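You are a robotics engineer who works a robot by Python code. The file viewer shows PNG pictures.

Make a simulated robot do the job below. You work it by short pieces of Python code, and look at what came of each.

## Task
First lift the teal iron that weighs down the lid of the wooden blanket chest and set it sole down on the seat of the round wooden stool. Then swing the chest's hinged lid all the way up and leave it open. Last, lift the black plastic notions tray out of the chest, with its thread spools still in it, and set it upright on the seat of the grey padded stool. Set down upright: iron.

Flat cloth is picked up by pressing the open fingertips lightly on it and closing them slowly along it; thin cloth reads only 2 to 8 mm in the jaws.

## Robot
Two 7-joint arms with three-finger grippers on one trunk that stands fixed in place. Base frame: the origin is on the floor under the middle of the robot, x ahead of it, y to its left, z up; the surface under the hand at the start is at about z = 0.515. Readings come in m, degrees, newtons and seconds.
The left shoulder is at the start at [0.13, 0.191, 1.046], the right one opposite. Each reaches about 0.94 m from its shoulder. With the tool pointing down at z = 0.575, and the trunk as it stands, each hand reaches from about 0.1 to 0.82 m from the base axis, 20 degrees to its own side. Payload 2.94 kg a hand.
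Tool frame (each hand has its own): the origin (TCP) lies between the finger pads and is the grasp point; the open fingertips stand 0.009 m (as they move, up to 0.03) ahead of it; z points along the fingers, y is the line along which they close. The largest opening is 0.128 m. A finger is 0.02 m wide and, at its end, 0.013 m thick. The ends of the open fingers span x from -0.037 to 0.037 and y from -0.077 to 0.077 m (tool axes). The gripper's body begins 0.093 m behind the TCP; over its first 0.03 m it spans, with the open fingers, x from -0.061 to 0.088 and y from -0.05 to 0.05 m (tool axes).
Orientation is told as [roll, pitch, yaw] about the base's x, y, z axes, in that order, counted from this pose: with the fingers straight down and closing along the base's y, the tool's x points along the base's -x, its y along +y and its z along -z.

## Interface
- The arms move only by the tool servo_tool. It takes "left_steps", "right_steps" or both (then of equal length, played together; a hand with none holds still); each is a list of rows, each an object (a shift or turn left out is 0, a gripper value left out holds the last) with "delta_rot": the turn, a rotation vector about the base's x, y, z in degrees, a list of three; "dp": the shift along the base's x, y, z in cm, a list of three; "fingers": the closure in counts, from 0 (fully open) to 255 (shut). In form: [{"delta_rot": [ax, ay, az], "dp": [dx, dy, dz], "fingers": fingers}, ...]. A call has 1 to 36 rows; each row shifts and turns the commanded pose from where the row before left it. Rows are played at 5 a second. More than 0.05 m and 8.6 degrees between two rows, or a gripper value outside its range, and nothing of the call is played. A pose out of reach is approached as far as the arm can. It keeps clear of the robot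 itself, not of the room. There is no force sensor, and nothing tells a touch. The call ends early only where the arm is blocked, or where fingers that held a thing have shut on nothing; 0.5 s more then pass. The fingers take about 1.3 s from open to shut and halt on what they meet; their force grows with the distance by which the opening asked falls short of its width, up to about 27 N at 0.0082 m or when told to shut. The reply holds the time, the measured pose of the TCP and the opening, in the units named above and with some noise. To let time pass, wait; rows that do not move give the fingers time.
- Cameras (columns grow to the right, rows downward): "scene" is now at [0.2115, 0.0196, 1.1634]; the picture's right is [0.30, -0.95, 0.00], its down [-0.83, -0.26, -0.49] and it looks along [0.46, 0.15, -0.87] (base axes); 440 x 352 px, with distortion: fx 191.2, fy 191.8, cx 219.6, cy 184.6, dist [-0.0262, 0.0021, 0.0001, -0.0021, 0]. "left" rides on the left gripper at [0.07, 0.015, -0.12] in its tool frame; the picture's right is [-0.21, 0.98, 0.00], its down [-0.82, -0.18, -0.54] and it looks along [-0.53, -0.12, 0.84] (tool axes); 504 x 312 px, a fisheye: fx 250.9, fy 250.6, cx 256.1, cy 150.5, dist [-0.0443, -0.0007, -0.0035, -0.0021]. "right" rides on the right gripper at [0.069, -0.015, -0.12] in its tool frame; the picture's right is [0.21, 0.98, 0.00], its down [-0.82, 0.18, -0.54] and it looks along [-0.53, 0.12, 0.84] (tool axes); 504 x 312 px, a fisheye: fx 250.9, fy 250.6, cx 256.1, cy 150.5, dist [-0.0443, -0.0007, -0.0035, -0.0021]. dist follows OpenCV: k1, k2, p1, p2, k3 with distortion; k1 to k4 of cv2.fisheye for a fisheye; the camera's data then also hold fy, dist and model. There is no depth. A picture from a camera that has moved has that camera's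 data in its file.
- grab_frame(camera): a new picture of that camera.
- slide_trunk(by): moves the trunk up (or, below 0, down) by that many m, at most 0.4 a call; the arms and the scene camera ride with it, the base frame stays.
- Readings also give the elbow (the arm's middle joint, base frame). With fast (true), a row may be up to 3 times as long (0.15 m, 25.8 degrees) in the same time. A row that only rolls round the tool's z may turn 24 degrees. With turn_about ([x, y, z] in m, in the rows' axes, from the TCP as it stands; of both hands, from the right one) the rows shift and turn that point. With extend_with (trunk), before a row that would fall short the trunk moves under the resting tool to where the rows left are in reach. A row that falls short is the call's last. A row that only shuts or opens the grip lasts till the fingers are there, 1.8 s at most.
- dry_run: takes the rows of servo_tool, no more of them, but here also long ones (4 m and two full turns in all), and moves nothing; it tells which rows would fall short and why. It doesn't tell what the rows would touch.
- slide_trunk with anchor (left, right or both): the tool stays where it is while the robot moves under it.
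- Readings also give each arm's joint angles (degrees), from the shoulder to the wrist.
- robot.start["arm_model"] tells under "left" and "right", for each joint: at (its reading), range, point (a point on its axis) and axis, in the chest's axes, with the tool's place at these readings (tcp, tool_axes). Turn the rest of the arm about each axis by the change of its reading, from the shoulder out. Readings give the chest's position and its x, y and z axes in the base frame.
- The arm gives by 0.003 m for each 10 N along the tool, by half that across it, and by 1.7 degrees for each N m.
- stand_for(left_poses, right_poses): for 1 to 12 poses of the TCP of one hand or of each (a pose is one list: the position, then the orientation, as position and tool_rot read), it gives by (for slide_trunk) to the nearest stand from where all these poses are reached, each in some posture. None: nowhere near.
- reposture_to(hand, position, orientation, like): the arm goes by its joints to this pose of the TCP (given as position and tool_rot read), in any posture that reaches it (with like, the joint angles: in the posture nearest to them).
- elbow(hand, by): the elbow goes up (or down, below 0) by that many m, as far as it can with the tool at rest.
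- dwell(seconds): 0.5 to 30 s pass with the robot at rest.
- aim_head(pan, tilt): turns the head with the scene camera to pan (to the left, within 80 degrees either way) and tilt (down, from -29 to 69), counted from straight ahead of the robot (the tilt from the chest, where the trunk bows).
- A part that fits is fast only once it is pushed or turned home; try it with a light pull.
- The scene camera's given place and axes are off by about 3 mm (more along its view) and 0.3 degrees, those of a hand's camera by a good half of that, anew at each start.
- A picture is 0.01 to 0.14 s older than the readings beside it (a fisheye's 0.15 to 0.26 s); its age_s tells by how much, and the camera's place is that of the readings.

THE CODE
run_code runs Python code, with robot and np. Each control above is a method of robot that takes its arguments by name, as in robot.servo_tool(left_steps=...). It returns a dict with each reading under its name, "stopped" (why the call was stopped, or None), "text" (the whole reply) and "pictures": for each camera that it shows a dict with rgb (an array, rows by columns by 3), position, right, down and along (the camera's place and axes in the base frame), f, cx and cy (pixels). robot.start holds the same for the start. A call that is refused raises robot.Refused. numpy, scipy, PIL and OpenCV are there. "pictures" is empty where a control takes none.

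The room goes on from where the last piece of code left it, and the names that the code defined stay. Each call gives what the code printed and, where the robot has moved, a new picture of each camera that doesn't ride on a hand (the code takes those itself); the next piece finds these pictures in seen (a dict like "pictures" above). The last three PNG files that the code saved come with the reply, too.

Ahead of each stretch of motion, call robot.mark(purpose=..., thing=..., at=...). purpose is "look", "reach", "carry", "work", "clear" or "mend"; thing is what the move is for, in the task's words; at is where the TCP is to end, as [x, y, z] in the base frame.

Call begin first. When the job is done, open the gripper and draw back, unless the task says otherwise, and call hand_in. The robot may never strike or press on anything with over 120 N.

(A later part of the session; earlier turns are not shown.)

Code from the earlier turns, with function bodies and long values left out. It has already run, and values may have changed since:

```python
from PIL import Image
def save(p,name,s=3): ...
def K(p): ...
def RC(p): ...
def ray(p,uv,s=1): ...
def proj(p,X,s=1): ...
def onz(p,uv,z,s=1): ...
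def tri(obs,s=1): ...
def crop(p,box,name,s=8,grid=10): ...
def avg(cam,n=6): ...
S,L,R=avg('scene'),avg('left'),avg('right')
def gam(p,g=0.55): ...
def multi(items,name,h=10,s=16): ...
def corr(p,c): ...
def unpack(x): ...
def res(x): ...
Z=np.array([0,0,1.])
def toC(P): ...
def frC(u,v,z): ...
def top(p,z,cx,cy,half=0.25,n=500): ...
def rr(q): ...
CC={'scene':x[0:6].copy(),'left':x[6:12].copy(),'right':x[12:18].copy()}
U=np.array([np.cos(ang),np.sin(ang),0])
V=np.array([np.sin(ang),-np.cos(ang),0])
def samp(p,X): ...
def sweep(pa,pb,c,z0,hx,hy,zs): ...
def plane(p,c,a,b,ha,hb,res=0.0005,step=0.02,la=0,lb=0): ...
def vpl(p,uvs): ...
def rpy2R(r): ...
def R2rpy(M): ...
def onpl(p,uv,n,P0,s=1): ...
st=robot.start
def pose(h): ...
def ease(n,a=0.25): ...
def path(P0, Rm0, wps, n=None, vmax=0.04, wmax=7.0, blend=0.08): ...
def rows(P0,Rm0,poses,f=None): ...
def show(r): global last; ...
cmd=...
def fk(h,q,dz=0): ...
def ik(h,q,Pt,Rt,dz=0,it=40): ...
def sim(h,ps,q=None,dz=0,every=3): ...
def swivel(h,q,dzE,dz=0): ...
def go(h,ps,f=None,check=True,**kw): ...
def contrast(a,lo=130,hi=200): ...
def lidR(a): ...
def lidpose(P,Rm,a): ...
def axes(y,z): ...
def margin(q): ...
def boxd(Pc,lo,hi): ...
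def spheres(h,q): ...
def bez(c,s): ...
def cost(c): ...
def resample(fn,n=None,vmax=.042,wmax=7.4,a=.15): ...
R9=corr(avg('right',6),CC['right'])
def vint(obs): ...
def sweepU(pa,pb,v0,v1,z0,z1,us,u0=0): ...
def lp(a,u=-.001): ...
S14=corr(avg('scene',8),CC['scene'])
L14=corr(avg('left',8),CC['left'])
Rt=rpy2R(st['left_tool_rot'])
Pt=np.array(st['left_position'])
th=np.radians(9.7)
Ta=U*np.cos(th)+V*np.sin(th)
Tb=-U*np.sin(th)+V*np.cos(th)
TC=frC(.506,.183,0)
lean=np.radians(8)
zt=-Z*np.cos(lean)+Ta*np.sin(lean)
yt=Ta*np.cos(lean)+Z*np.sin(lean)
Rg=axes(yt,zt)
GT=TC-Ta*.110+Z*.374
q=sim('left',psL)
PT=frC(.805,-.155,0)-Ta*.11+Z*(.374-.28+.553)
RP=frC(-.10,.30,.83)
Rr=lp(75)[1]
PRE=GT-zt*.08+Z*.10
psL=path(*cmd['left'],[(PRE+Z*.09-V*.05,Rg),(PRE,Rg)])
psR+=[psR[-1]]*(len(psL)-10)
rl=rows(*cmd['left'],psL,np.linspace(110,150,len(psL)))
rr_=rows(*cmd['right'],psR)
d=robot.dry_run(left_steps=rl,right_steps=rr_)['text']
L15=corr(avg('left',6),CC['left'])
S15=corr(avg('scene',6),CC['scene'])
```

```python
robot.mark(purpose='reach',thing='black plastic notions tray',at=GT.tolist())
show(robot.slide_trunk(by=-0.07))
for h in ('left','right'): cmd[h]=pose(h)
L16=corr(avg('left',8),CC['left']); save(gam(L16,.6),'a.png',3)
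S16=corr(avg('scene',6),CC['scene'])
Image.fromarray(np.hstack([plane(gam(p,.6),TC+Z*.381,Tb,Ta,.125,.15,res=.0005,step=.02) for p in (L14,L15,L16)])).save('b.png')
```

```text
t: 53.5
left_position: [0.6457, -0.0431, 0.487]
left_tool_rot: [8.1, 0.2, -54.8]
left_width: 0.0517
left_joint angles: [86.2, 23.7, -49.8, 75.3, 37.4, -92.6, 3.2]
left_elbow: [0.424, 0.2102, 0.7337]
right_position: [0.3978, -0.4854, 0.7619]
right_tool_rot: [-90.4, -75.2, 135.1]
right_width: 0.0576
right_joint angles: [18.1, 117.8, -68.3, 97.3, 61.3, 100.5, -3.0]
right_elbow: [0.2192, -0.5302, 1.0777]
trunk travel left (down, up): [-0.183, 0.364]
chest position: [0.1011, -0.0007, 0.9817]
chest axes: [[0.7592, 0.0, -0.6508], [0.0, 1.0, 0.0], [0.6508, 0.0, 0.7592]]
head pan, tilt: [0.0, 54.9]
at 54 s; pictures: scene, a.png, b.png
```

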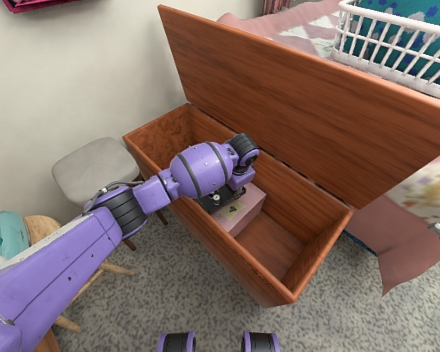

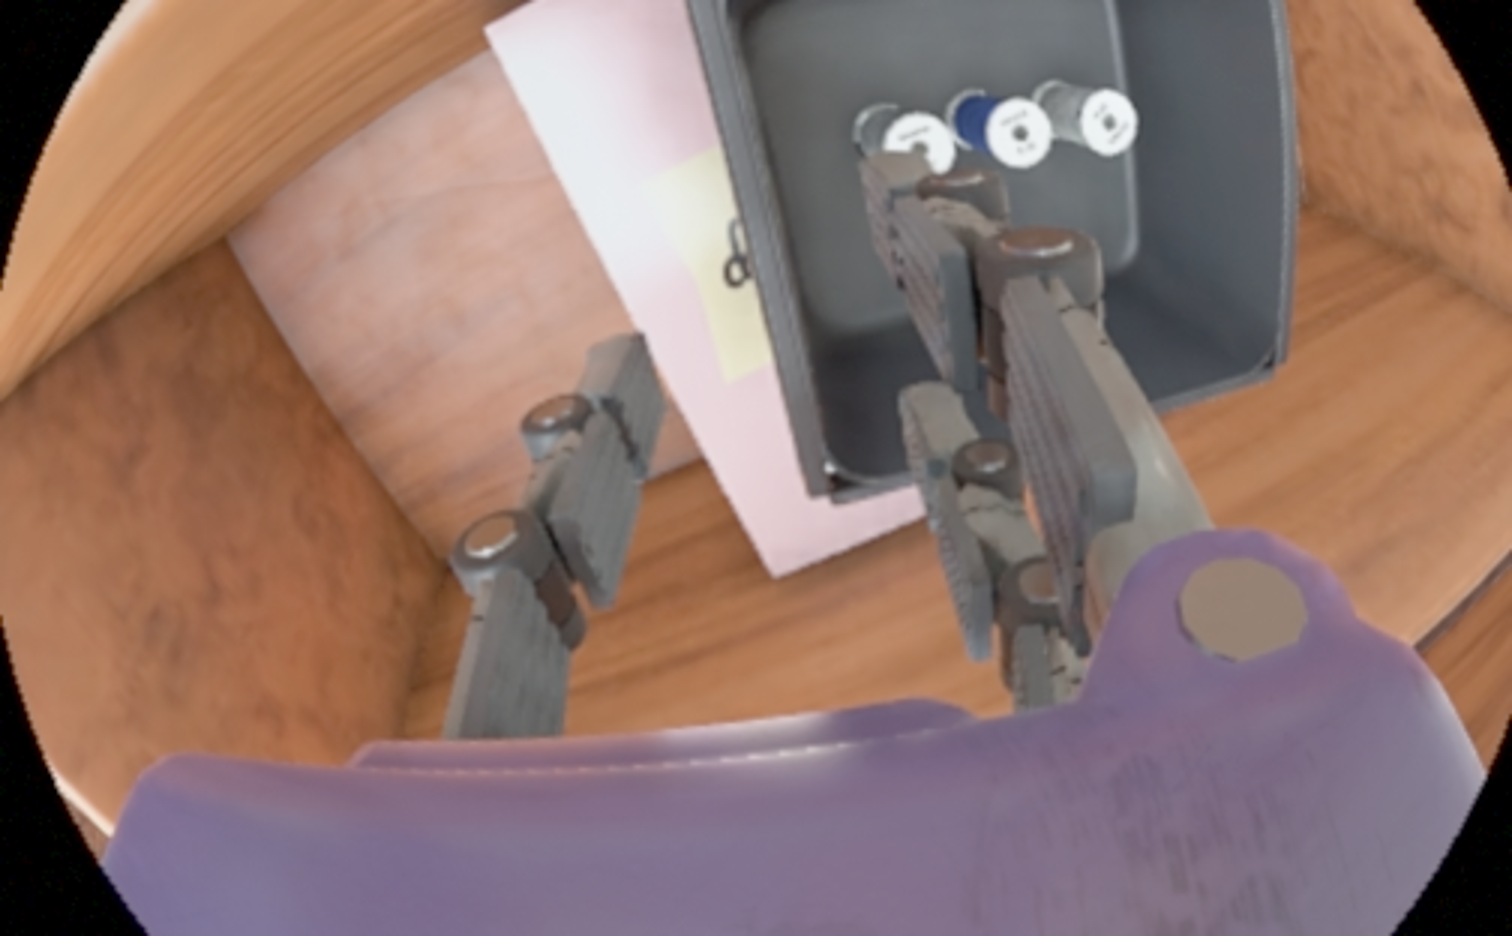

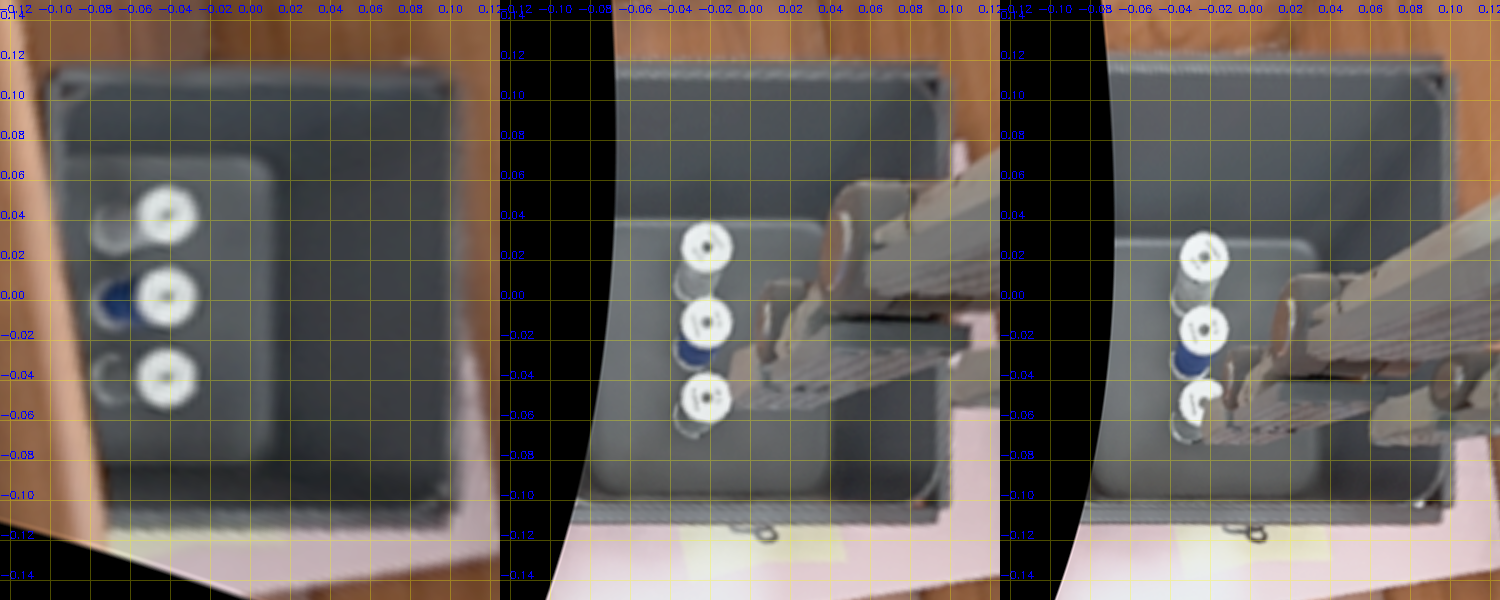

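```python
lean=np.radians(7); zt=-Z*np.cos(lean)+Ta*np.sin(lean); yt=Ta*np.cos(lean)+Z*np.sin(lean); Rg=axes(yt,zt)
GT=TC-Ta*.1075+Z*.383
robot.mark(purpose='reach',thing='black plastic notions tray',at=GT.tolist())
ps=path(*cmd['left'],[(GT,Rg)],n=7); sim('left',ps)
if go('left',ps+[ps[-1]],[155]*5+[160,170,180]):
    Pn,Rn=pose('left'); print((Pn-TC)@Ta,(Pn-TC)@Tb)
L17=corr(avg('left',6),CC['left']); save(gam(L17,.6),'a.png',3)
Image.fromarray(np.hstack([plane(gam(p,.6),TC+Z*.386,Tb,Ta,.125,.15,res=.0005,step=.02) for p in (L15,L16,L17)])).save('b.png')
```

```text
0 [ 86.  24. -50.  75.  37. -92.   3.] e0.000 tcp [0.39 0.16 0.48] elb [ 0.41 -0.18  0.73] wr [0.35 0.16 0.72]
3 [ 85.  21. -51.  65.  36. -84.  -0.] e0.000 tcp [0.39 0.16 0.43] elb [ 0.39 -0.17  0.72] wr [0.36 0.16 0.66]
6 [ 84.  18. -52.  56.  36. -77.  -3.] e0.000 tcp [0.4  0.16 0.38] elb [ 0.38 -0.16  0.72] wr [0.37 0.16 0.62]
t: 56.0
left_position: [0.6579, -0.0354, 0.3792]
left_tool_rot: [7.2, 0.2, -54.6]
left_width: 0.0378
left_joint angles: [84.2, 17.8, -51.4, 55.0, 35.0, -76.6, -3.7]
left_elbow: [0.4061, 0.1744, 0.7165]
right_position: [0.3988, -0.4841, 0.7611]
right_tool_rot: [-90.4, -75.2, 135.2]
right_width: 0.0576
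right_joint angles: [18.1, 117.8, -68.2, 97.3, 61.3, 100.4, -3.0]
right_elbow: [0.2175, -0.5313, 1.075]
left joints allow a turn about the tool's z of: [100.0, -210.0]
trunk travel left (down, up): [-0.183, 0.364]
chest position: [0.1016, -0.0007, 0.9816]
chest axes: [[0.7588, 0.0, -0.6513], [0.0, 1.0, 0.0], [0.6513, 0.0, 0.7588]]
head pan, tilt: [0.0, 54.9]
cmd [0.4    0.1649 0.383 ] meas [0.401  0.1656 0.3792]
-0.10640129753033266 0.0005794961109648145
at 56 s; pictures: scene, a.png, b.png
```

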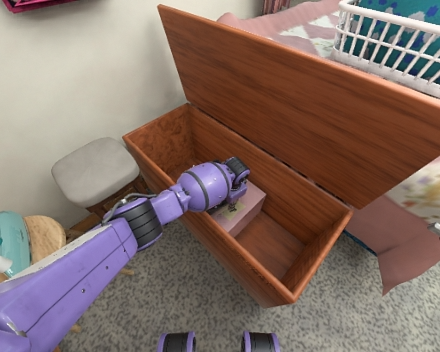

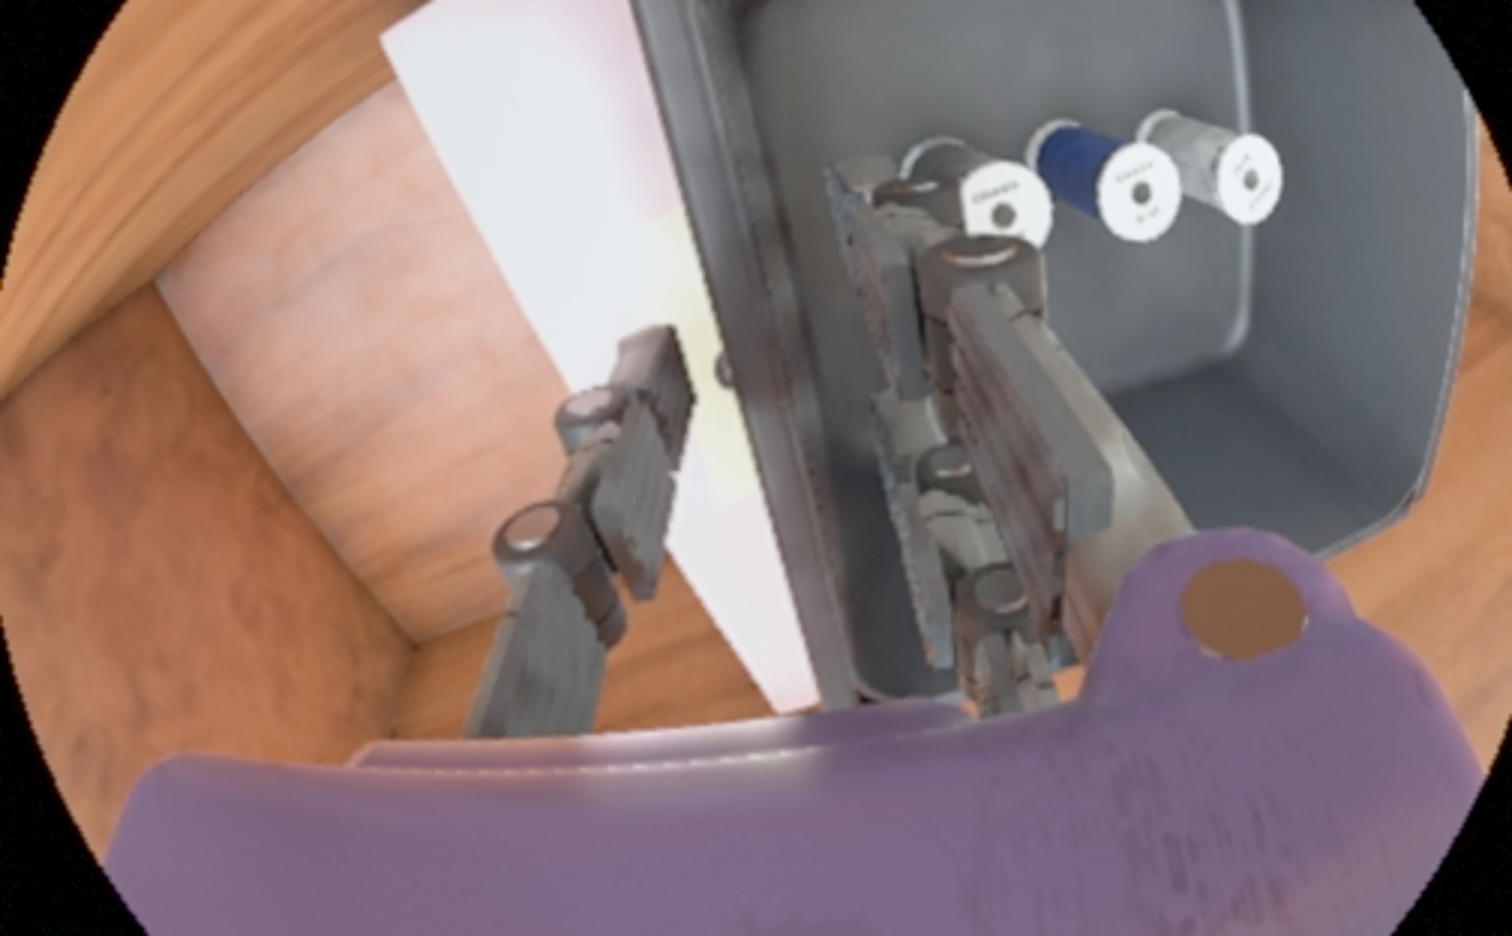

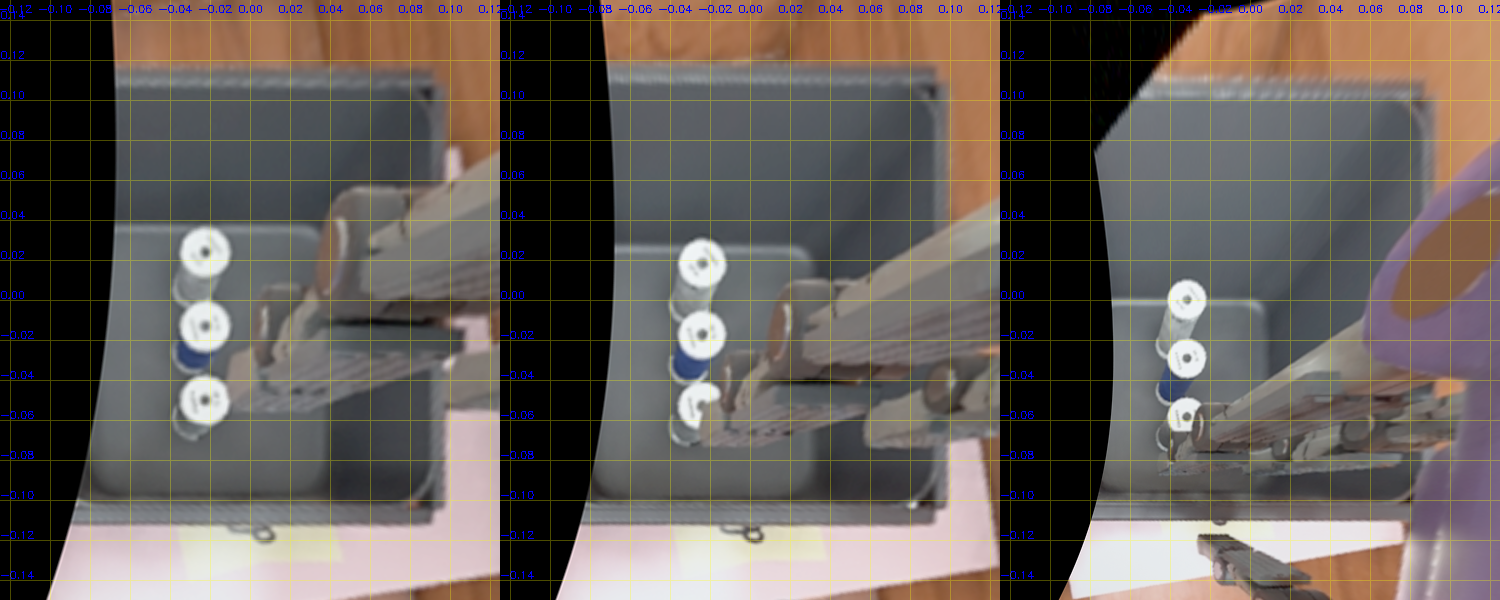

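```python
P,Rm=cmd['left']
robot.mark(purpose='reach',thing='black plastic notions tray',at=GT.tolist())
go('left',[(P+Z*.0015,Rm)]+[(P+Z*.003,Rm)]*5,[196,210,220,228,238,255],check=False)
gpt=pose('left'); cmdg=cmd['left']
L18=corr(avg('left',6),CC['left']); save(gam(L18,.6),'a.png',3)
Image.fromarray(np.hstack([plane(gam(p,.6),TC+Z*.383,Tb,Ta,.125,.15,res=.0005,step=.02) for p in (L17,L18)])).save('b.png')
```

```text
t: 57.8
left_position: [0.6569, -0.0363, 0.3836]
left_tool_rot: [7.3, 0.2, -54.5]
left_width: 0.013
left_joint angles: [84.2, 17.9, -51.2, 55.7, 34.9, -77.1, -3.3]
left_elbow: [0.4061, 0.1771, 0.712]
right_position: [0.3988, -0.4841, 0.761]
right_tool_rot: [-90.4, -75.2, 135.2]
right_width: 0.0576
right_joint angles: [18.1, 117.8, -68.2, 97.3, 61.3, 100.4, -3.0]
right_elbow: [0.2175, -0.5313, 1.075]
left joints allow a turn about the tool's z of: [90.0, -210.0]
trunk travel left (down, up): [-0.183, 0.364]
chest position: [0.1016, -0.0007, 0.9816]
chest axes: [[0.7588, 0.0, -0.6513], [0.0, 1.0, 0.0], [0.6513, 0.0, 0.7588]]
head pan, tilt: [0.0, 54.9]
cmd [0.4    0.1649 0.386 ] meas [0.3997 0.1656 0.3836]
at 58 s; pictures: scene, a.png, b.png
```

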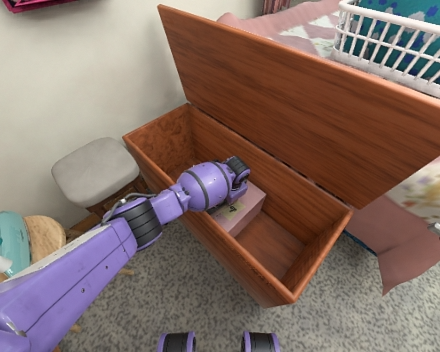

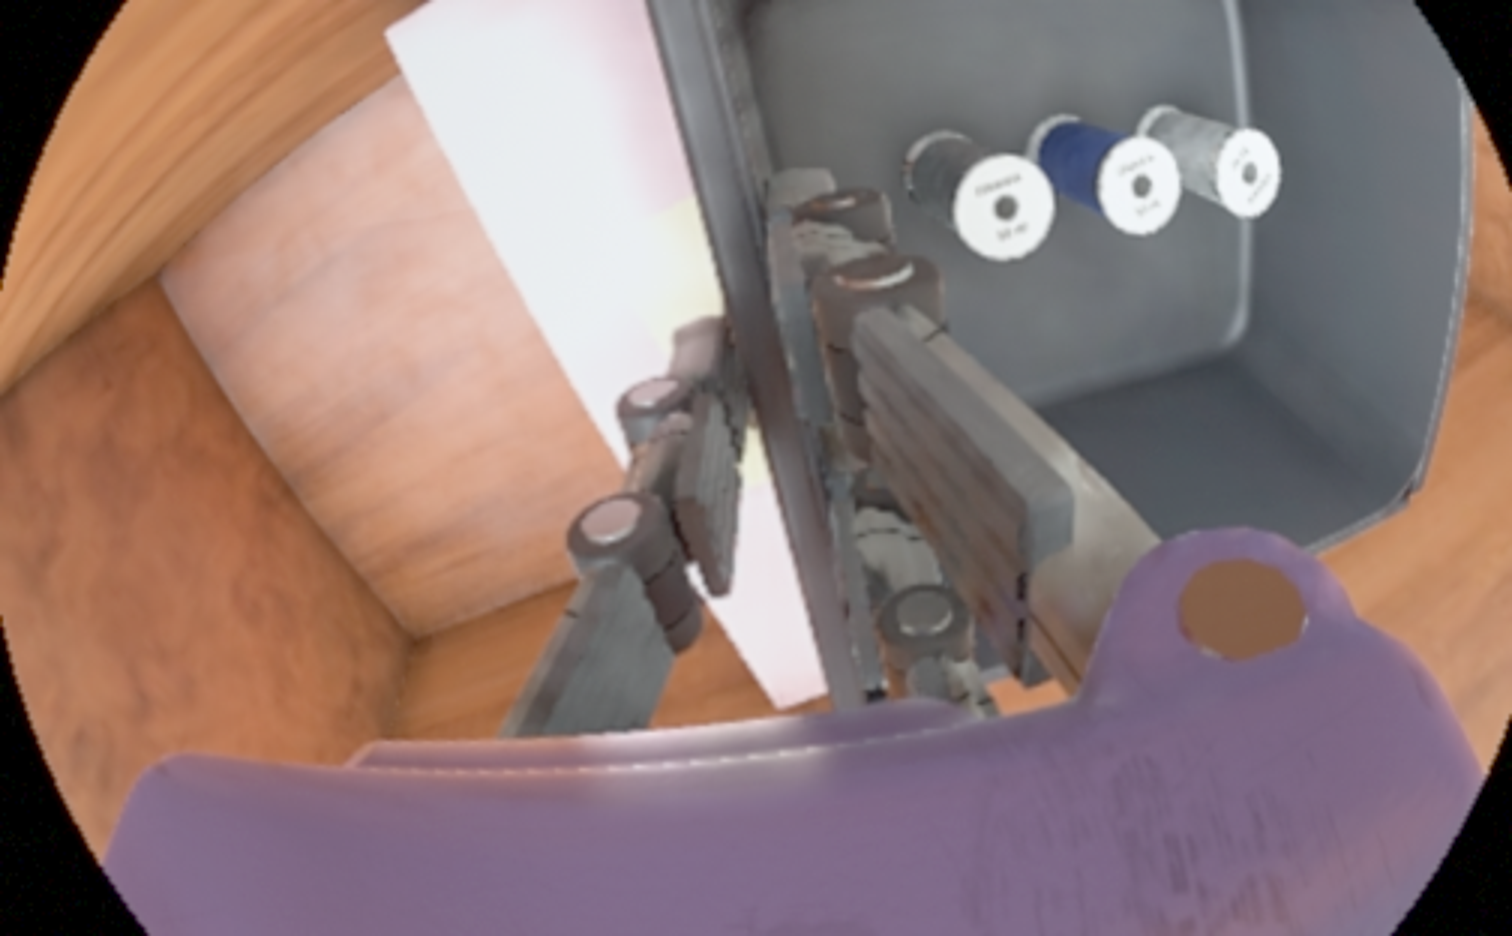

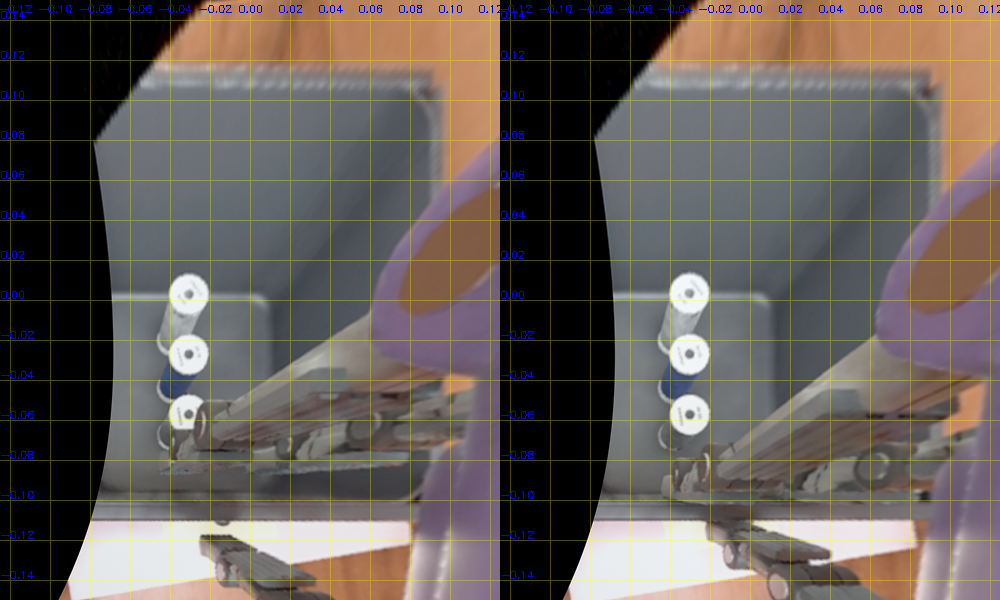

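```python
robot.mark(purpose='carry',thing='black plastic notions tray',at=frC(.697,-.155,.657).tolist())
P,Rm=cmd['left']
go('left',path(P,Rm,[(P+Z*.05,Rm)],n=6))
L19=corr(avg('left',6),CC['left']); save(gam(L19,.6),'a.png',3)
S19=corr(avg('scene',6),CC['scene']); crop(gam(S19,.6),(160,140,280,250),'b.png',8,10)
```

```text
t: 59.3
left_position: [0.6563, -0.037, 0.4332]
left_tool_rot: [6.5, 0.1, -54.5]
left_width: 0.013
left_joint angles: [84.8, 21.3, -49.2, 65.4, 36.5, -85.0, -1.5]
left_elbow: [0.4164, 0.2004, 0.7208]
right_position: [0.399, -0.4841, 0.761]
right_tool_rot: [-90.4, -75.2, 135.2]
right_width: 0.0576
right_joint angles: [18.1, 117.8, -68.2, 97.3, 61.3, 100.4, -3.0]
right_elbow: [0.2175, -0.5313, 1.075]
left joints allow a turn about the tool's z of: [70.0, -210.0]
trunk travel left (down, up): [-0.183, 0.364]
chest position: [0.1022, -0.0001, 0.9808]
chest axes: [[0.7586, 0.0, -0.6515], [0.0, 1.0, 0.0], [0.6515, 0.0, 0.7586]]
head pan, tilt: [0.0, 54.9]
cmd [0.4    0.1649 0.436 ] meas [0.3988 0.1656 0.4332]
at 59 s; pictures: scene, a.png, b.png
```

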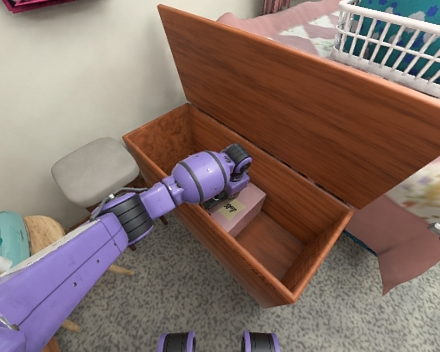

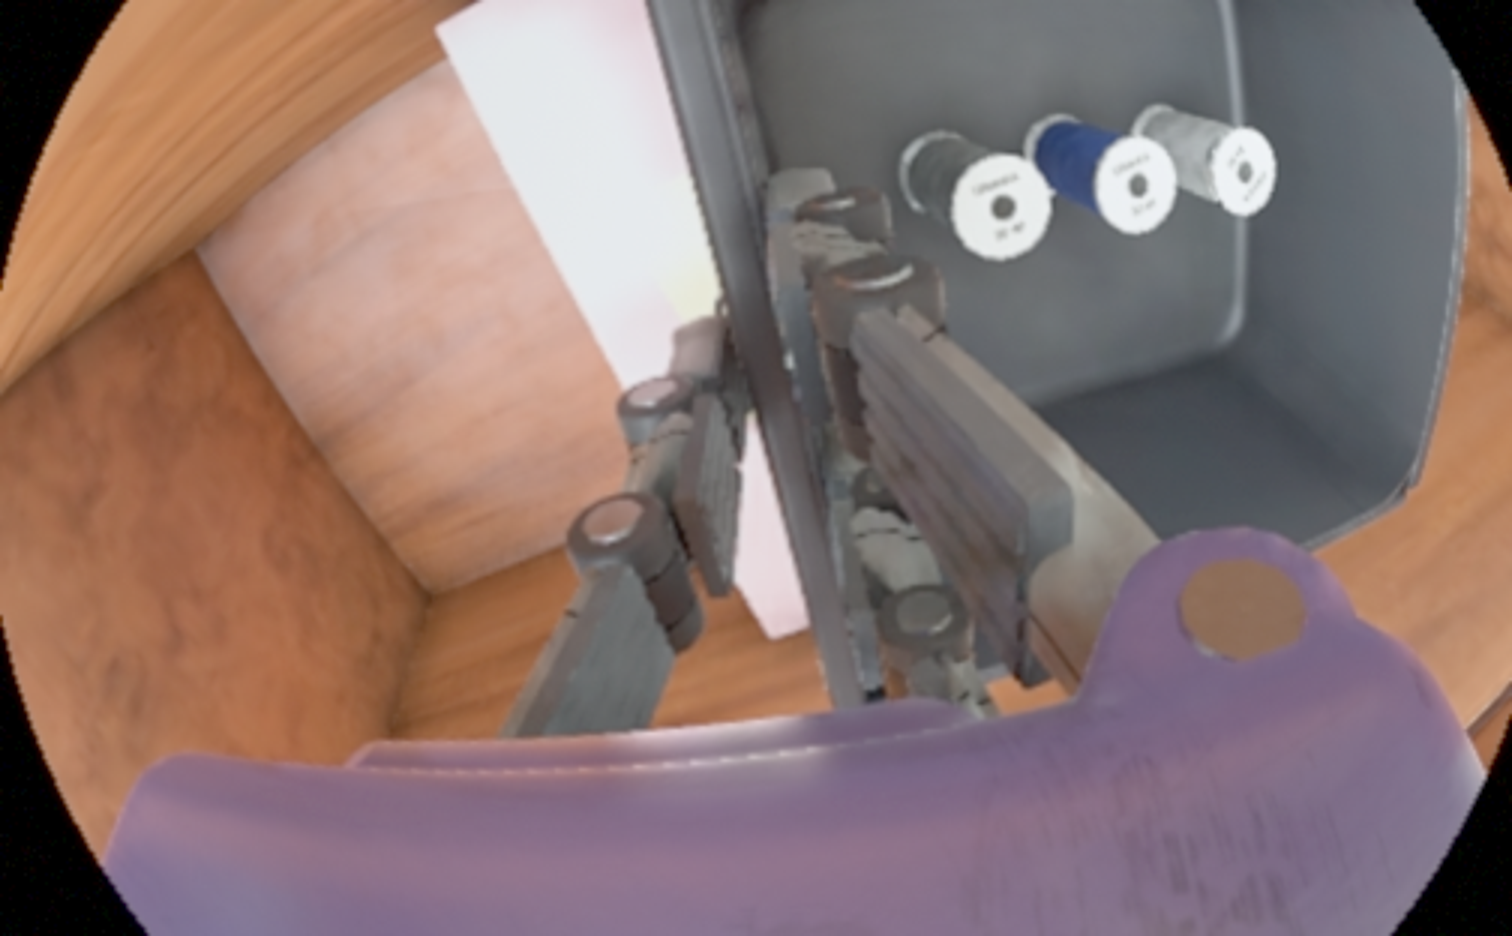

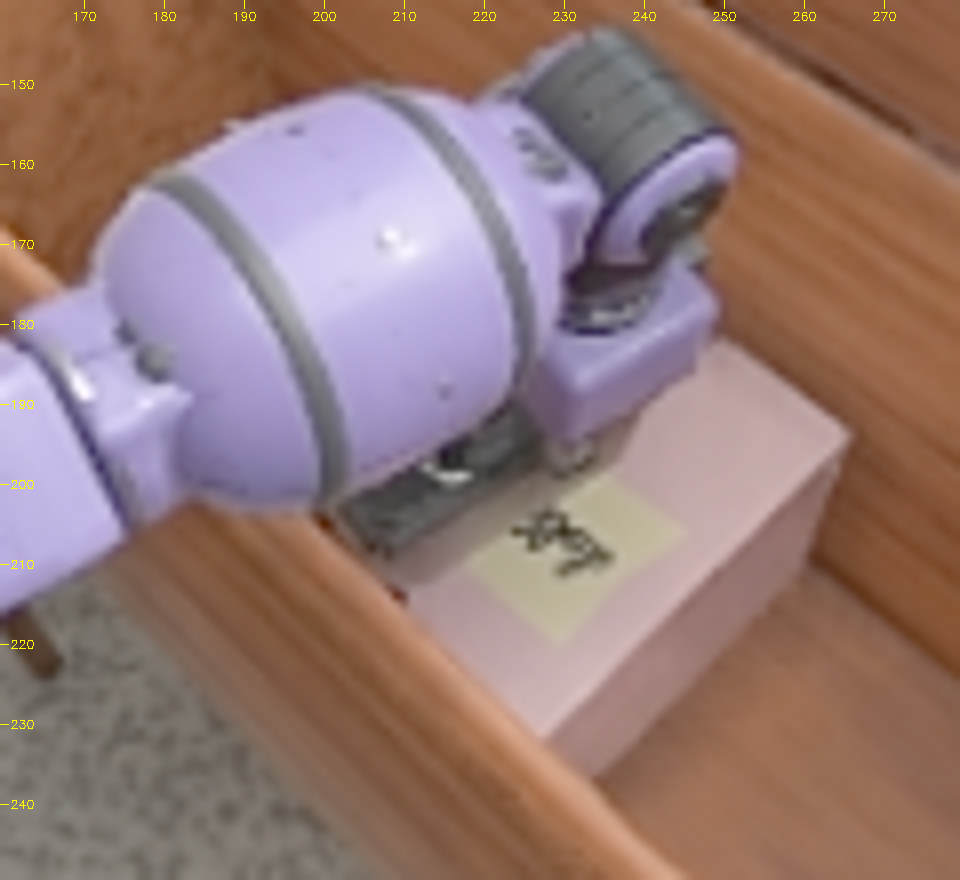

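```python
print('box',[toC(tri(o,3)[0]) for o in ([(L15,(515,30)),(L16,(484,30)),(L17,(379,38)),(L19,(435,28))],[(L15,(760,510)),(L16,(776,579)),(L19,(772,641)),(L14,(64.8*3+1,21.8*3+1))])])
lean=np.radians(8.3); Rc1=axes(Ta*np.cos(lean)+Z*np.sin(lean),-Z*np.cos(lean)+Ta*np.sin(lean)); Rp=axes(U*np.cos(lean)+Z*np.sin(lean),-Z*np.cos(lean)+U*np.sin(lean))
PT=frC(.803-.110,-.157,.553+.102)
P,Rm=cmd['left']
ps=path(P,Rm,[(frC(.405,.16,.705),Rc1),(PT+Z*.05-U*.02+V*.02,Rp),(PT+Z*.028,Rp)],vmax=.026,blend=.08); print(len(ps))
if len(ps)>36: ps=path(P,Rm,[(frC(.405,.16,.705),Rc1),(PT+Z*.05-U*.02+V*.02,Rp),(PT+Z*.028,Rp)],n=36,blend=.08)
sim('left',ps,every=2)
robot.mark(purpose='carry',thing='black plastic notions tray',at=PT.tolist())
go('left',ps)
L20=corr(avg('left',6),CC['left']); save(gam(L20,.8),'a.png',3)
S20=corr(avg('scene',6),CC['scene']); crop(gam(S20,.7),(10,90,160,230),'b.png',7,10)
R20=corr(avg('right',6),CC['right']); save(R20,'c.png',3)
```

```text
box [array([0.3316, 0.0425, 0.2643]), array([0.3363, 0.3641, 0.2926])]
35
0 [ 85.  22. -49.  66.  36. -85.  -1.] e0.000 tcp [0.4  0.16 0.44] elb [ 0.4  -0.17  0.72] wr [0.37 0.16 0.67]
2 [ 85.  22. -49.  68.  37. -87.  -1.] e0.000 tcp [0.4  0.16 0.45] elb [ 0.4  -0.17  0.72] wr [0.37 0.16 0.68]
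4 [ 86.  24. -48.  73.  37. -91.   0.] e0.000 tcp [0.4  0.16 0.48] elb [ 0.41 -0.18  0.73] wr [0.37 0.16 0.71]
6 [ 87.  25. -47.  78.  39. -96.   2.] e0.000 tcp [0.4  0.16 0.52] elb [ 0.42 -0.18  0.74] wr [0.37 0.16 0.75]
8 [  89.   27.  -45.   83.   41. -102.    3.] e0.000 tcp [0.4  0.16 0.57] elb [ 0.43 -0.17  0.76] wr [0.37 0.16 0.8 ]
10 [  92.   28.  -42.   87.   44. -108.    5.] e0.000 tcp [0.4  0.16 0.62] elb [ 0.44 -0.16  0.77] wr [0.37 0.16 0.86]
12 [  95.   29.  -40.   90.   47. -113.    5.] e0.000 tcp [0.41 0.16 0.67] elb [ 0.45 -0.16  0.79] wr [0.38 0.15 0.9 ]
14 [  96.   34.  -40.   94.   51. -115.    7.] e0.000 tcp [0.43 0.14 0.69] elb [ 0.47 -0.17  0.81] wr [0.39 0.13 0.93]
16 [  95.   40.  -39.   98.   55. -115.    8.] e0.000 tcp [0.45 0.11 0.7 ] elb [ 0.5  -0.2   0.82] wr [0.42 0.1  0.94]
18 [  92.   46.  -36.  102.   57. -115.    6.] e0.000 tcp [0.49 0.07 0.7 ] elb [ 0.51 -0.24  0.82] wr [0.45 0.07 0.94]
20 [  88.   52.  -32.  104.   59. -113.    4.] e0.000 tcp [0.52 0.03 0.7 ] elb [ 0.53 -0.29  0.82] wr [0.49 0.03 0.94]
22 [  84.   58.  -28.  105.   61. -112.    1.] e0.000 tcp [ 0.56 -0.01  0.7 ] elb [ 0.54 -0.33  0.83] wr [ 0.52 -0.01  0.94]
24 [  79.   64.  -25.  105.   63. -109.   -3.] e0.000 tcp [ 0.59 -0.05  0.7 ] elb [ 0.54 -0.37  0.84] wr [ 0.56 -0.05  0.94]
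26 [  75.   69.  -21.  104.   65. -106.   -7.] e0.000 tcp [ 0.63 -0.08  0.7 ] elb [ 0.54 -0.41  0.85] wr [ 0.59 -0.09  0.94]
28 [  70.   73.  -17.  102.   67. -103.  -12.] e0.000 tcp [ 0.66 -0.12  0.7 ] elb [ 0.54 -0.44  0.86] wr [ 0.62 -0.12  0.94]
30 [  67.   76.  -15.  100.   68. -100.  -15.] e0.000 tcp [ 0.68 -0.14  0.7 ] elb [ 0.54 -0.46  0.87] wr [ 0.65 -0.14  0.93]
32 [ 64.  76. -15.  98.  67. -98. -17.] e0.000 tcp [ 0.69 -0.15  0.69] elb [ 0.54 -0.47  0.87] wr [ 0.66 -0.15  0.92]
34 [ 64.  76. -15.  98.  67. -97. -18.] e0.000 tcp [ 0.69 -0.16  0.68] elb [ 0.54 -0.47  0.87] wr [ 0.66 -0.16  0.92]
NOT RUN left hand would fall short: row 13, 14, 15, 16 (row 13: the arm would meet the robot's body; short by 0.008 m and 0.0 degrees; another posture of the arm reaches the last pose; with extend_with the robot looks for a place from which the rows are in reach)
at 59 s; pictures: scene, a.png, b.png, c.png
```

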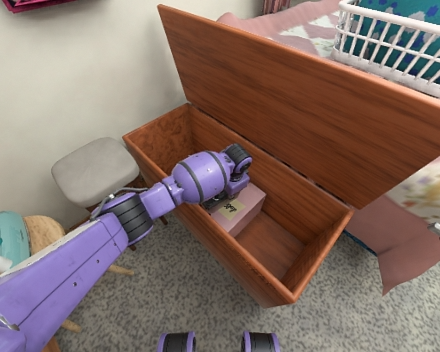

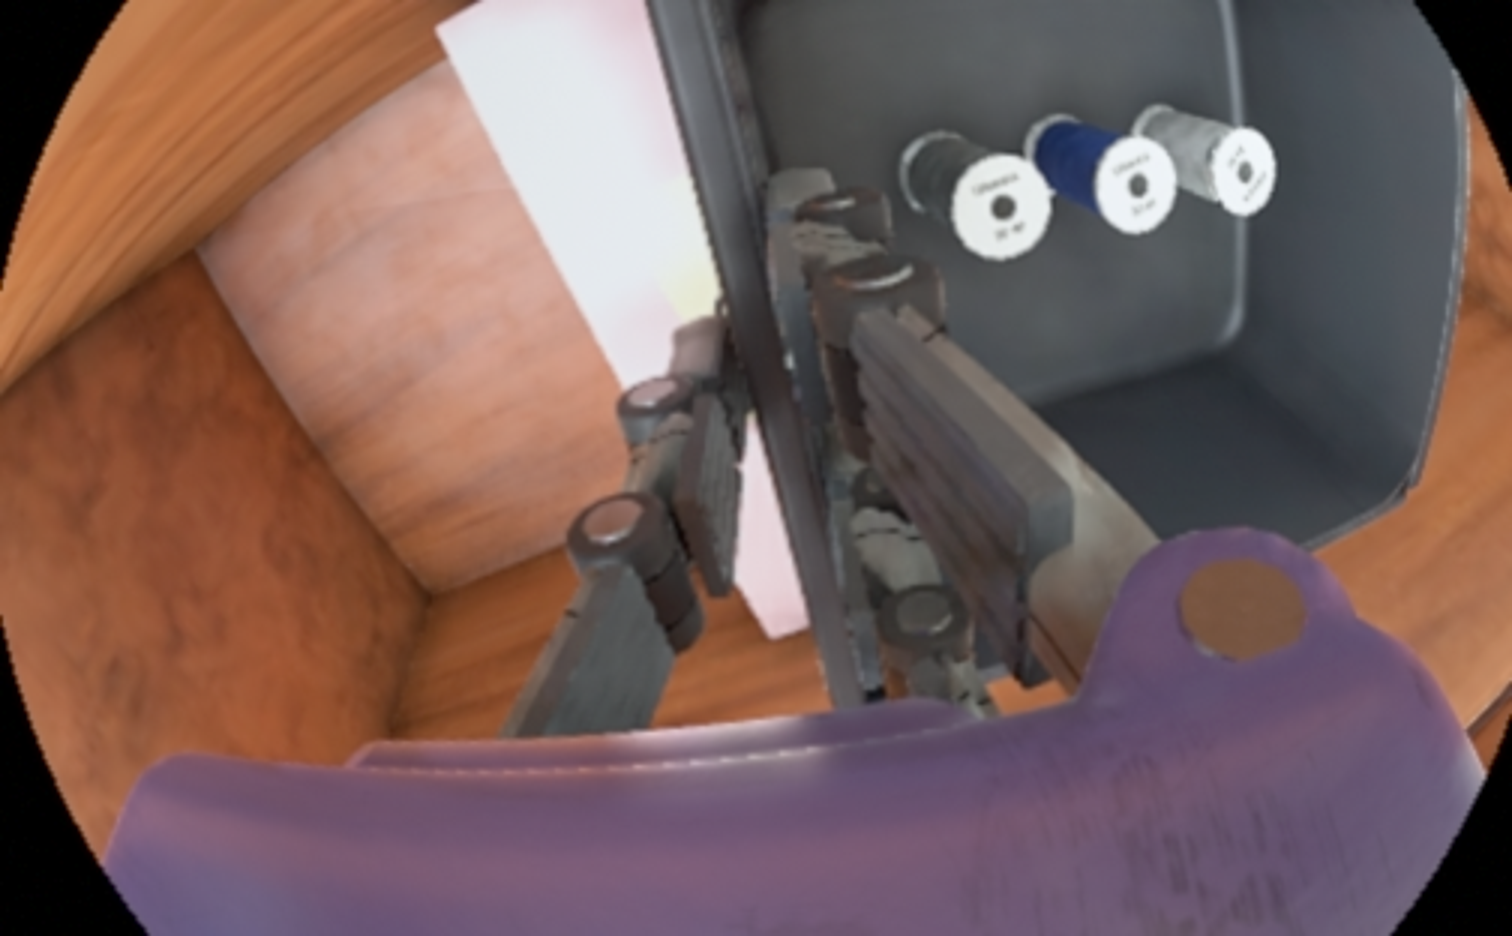

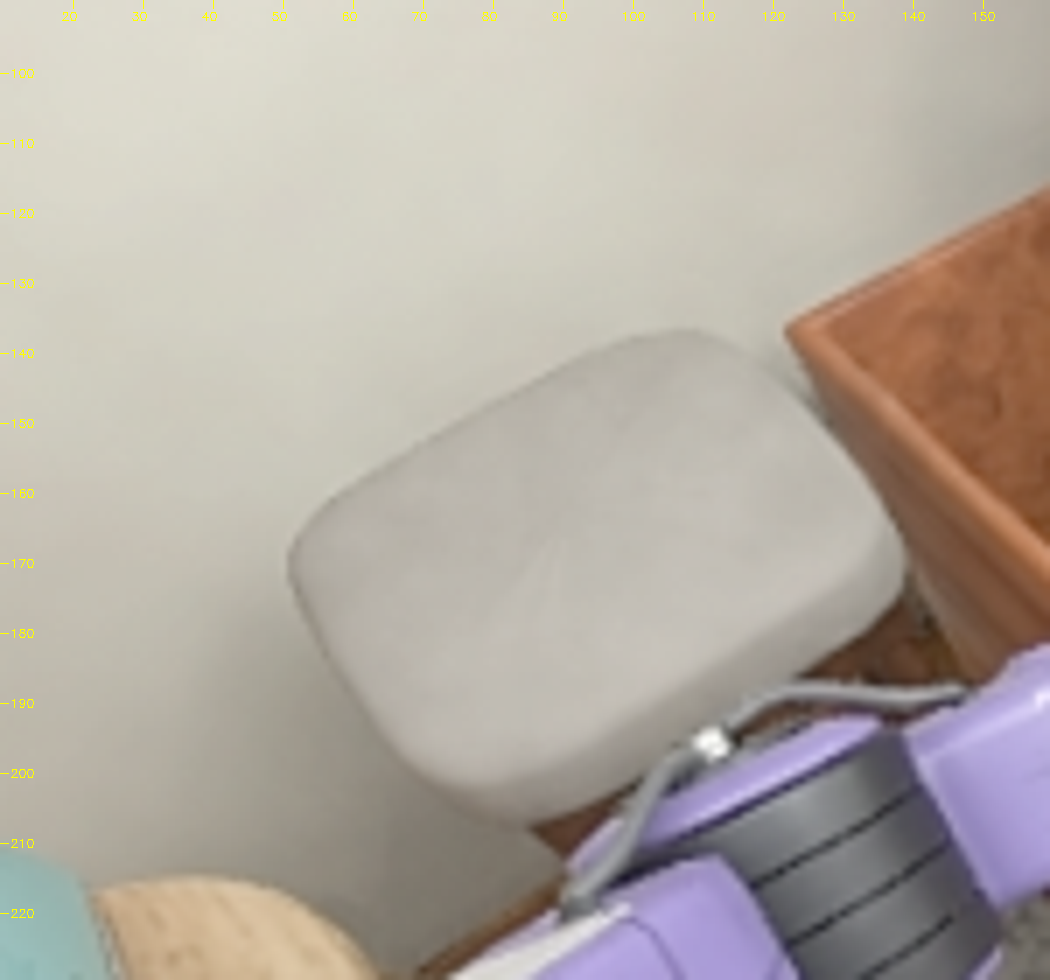

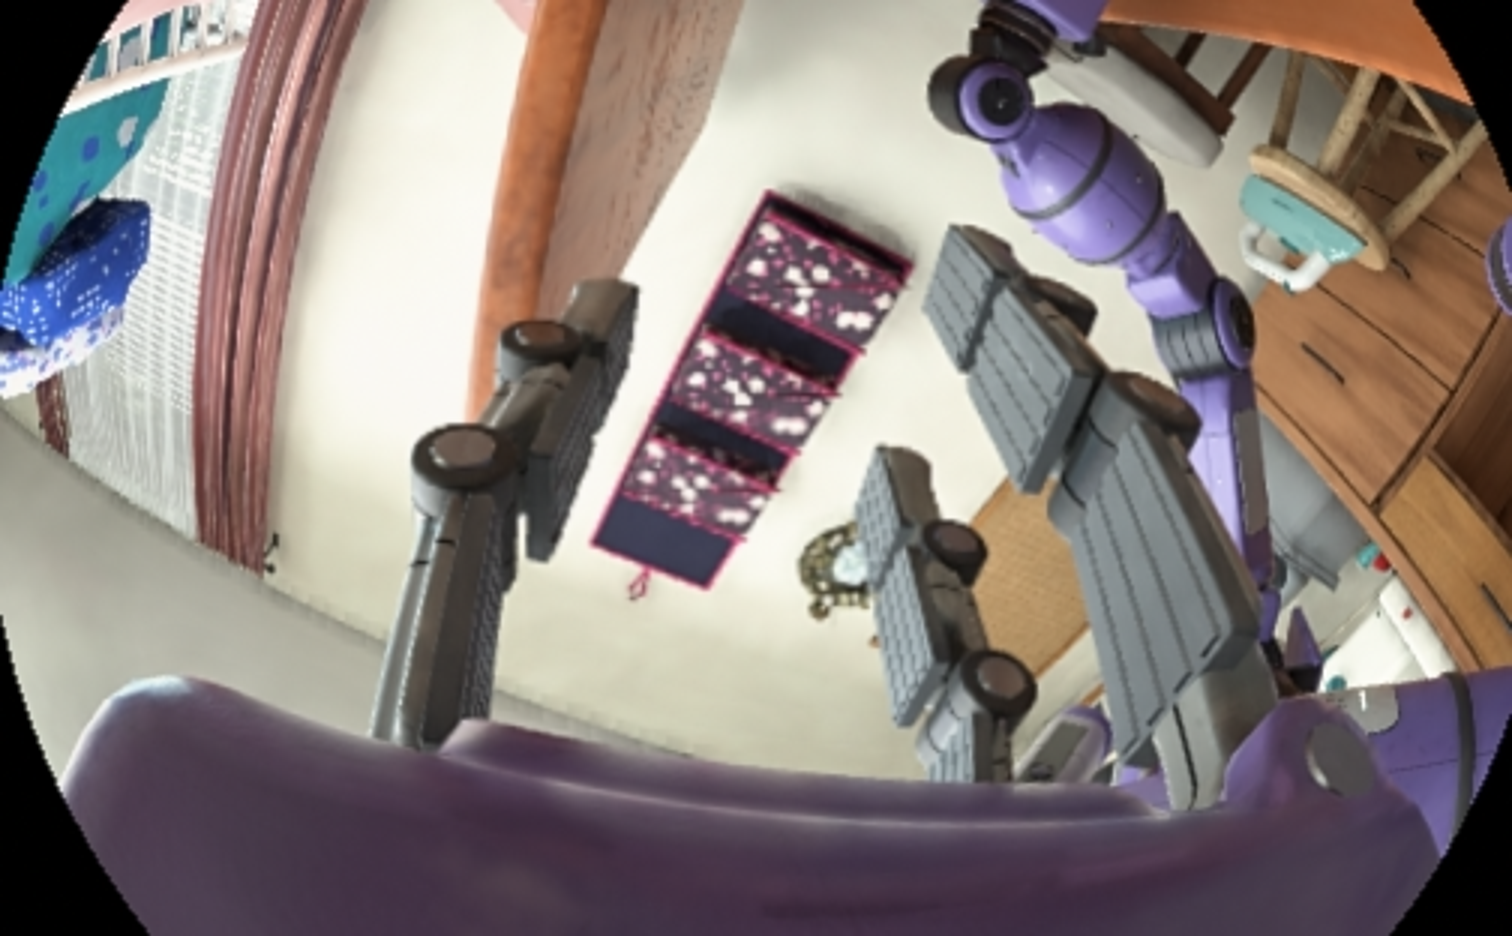

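```python
for uu,zz in [(.52,.683),(.52,.705),(.52,.73),(.58,.683),(.58,.705),(.58,.73)]:
    ps=path(P,Rm,[(frC(uu,.165,zz),Rp),(PT+Z*(zz-.655),Rp)],n=30,blend=.07)
    print(uu,zz,robot.dry_run(left_steps=rows(P,Rm,ps))['text'])
    if zz==.683: sim('left',ps)
```

```text
0.52 0.683 left hand would fall short: row 14 (row 14: the arm would meet the robot's body; short by 0.007 m and 0.0 degrees; another posture of the arm reaches the last pose; with extend_with the robot looks for a place from which the rows are in reach)
0 [ 85.  22. -49.  66.  36. -85.  -1.] e0.000 tcp [0.4  0.16 0.44] elb [ 0.4  -0.17  0.72] wr [0.37 0.16 0.67]
3 [ 86.  24. -48.  69.  37. -89.  -1.] e0.000 tcp [0.41 0.16 0.46] elb [ 0.41 -0.17  0.73] wr [0.38 0.16 0.7 ]
6 [ 89.  27. -44.  74.  40. -95.   0.] e0.000 tcp [0.44 0.16 0.53] elb [ 0.43 -0.18  0.75] wr [0.41 0.16 0.76]
9 [  93.   31.  -41.   76.   44. -102.    1.] e0.000 tcp [0.48 0.16 0.6 ] elb [ 0.46 -0.17  0.79] wr [0.45 0.16 0.84]
12 [  97.   35.  -37.   78.   47. -108.    0.] e0.000 tcp [0.52 0.15 0.66] elb [ 0.48 -0.17  0.81] wr [0.48 0.15 0.9 ]
15 [  94.   42.  -33.   85.   50. -110.   -1.] e0.000 tcp [0.55 0.1  0.68] elb [ 0.5  -0.22  0.82] wr [0.52 0.1  0.92]
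18 [  86.   52.  -28.   93.   54. -110.   -4.] e0.000 tcp [0.59 0.03 0.68] elb [ 0.53 -0.29  0.82] wr [0.56 0.03 0.92]
21 [  78.   61.  -22.   97.   58. -108.   -9.] e0.000 tcp [ 0.63 -0.04  0.68] elb [ 0.54 -0.36  0.82] wr [ 0.6  -0.04  0.92]
24 [  69.   69.  -16.   99.   62. -103.  -14.] e0.000 tcp [ 0.67 -0.11  0.68] elb [ 0.54 -0.43  0.84] wr [ 0.63 -0.11  0.92]
27 [  64.   73.  -11.   98.   64. -100.  -18.] e0.000 tcp [ 0.69 -0.15  0.68] elb [ 0.53 -0.46  0.85] wr [ 0.66 -0.15  0.92]
29 [  63.   74.  -11.   98.   65. -100.  -19.] e0.000 tcp [ 0.69 -0.16  0.68] elb [ 0.53 -0.46  0.85] wr [ 0.66 -0.16  0.92]
0.52 0.705 left hand would fall short: row 12, 13 (row 12: the arm would meet the robot's body; short by 0.009 m and 0.0 degrees; another posture of the arm reaches the last pose; with extend_with the robot looks for a place from which the rows are in reach)
0.52 0.73 left hand would fall short: row 12, 13, 14, 15 (row 12: the arm would meet the robot's body; short by 0.01 m and 0.0 degrees; another posture of the arm reaches the last pose; with extend_with the robot looks for a place from which the rows are in reach)
0.58 0.683 left hand would fall short: row 14 (row 14: the arm would meet the robot's body; short by 0.023 m and 1.0 degrees; another posture of the arm reaches the last pose; with extend_with the robot looks for a place from which the rows are in reach)
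0 [ 85.  22. -49.  66.  36. -85.  -1.] e0.000 tcp [0.4  0.16 0.44] elb [ 0.4  -0.17  0.72] wr [0.37 0.16 0.67]
3 [ 86.  24. -48.  68.  38. -88.  -1.] e0.000 tcp [0.42 0.16 0.46] elb [ 0.41 -0.17  0.73] wr [0.39 0.16 0.7 ]
6 [ 89.  28. -44.  71.  41. -93.  -2.] e0.000 tcp [0.46 0.16 0.52] elb [ 0.44 -0.18  0.76] wr [0.43 0.16 0.75]
9 [ 94.  32. -41.  71.  44. -98.  -4.] e0.000 tcp [0.51 0.16 0.59] elb [ 0.46 -0.17  0.79] wr [0.48 0.16 0.82]
12 [  99.   35.  -38.   69.   47. -102.   -6.] e0.000 tcp [0.56 0.16 0.65] elb [ 0.48 -0.17  0.83] wr [0.52 0.16 0.89]
15 [  98.   42.  -35.   74.   49. -106.   -7.] e0.000 tcp [0.59 0.12 0.68] elb [ 0.51 -0.2   0.84] wr [0.56 0.12 0.92]
18 [  90.   51.  -30.   85.   53. -107.   -8.] e0.000 tcp [0.62 0.04 0.68] elb [ 0.53 -0.28  0.83] wr [0.59 0.04 0.92]
21 [  81.   61.  -24.   93.   58. -106.  -11.] e0.000 tcp [ 0.65 -0.03  0.68] elb [ 0.54 -0.35  0.83] wr [ 0.62 -0.03  0.92]
24 [  71.   69.  -17.   97.   62. -102.  -15.] e0.000 tcp [ 0.68 -0.11  0.68] elb [ 0.54 -0.42  0.85] wr [ 0.64 -0.11  0.92]
27 [ 64.  74. -13.  98.  65. -99. -18.] e0.000 tcp [ 0.69 -0.15  0.68] elb [ 0.53 -0.46  0.86] wr [ 0.66 -0.15  0.92]
29 [ 63.  75. -12.  98.  66. -99. -18.] e0.000 tcp [ 0.69 -0.16  0.68] elb [ 0.53 -0.46  0.86] wr [ 0.66 -0.16  0.92]
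0.58 0.705 left hand would fall short: row 13, 14, 15 (row 13: the arm would meet the robot's body; short by 0.009 m and 0.0 degrees; another posture of the arm reaches the last pose; with extend_with the robot looks for a place from which the rows are in reach)
0.58 0.73 left hand would fall short: row 13, 14, 15, 16 (row 13: the arm would meet the robot's body; short by 0.02 m and 1.0 degrees; another posture of the arm reaches the last pose; with extend_with the robot looks for a place from which the rows are in reach)
at 59 s; pictures: scene
```

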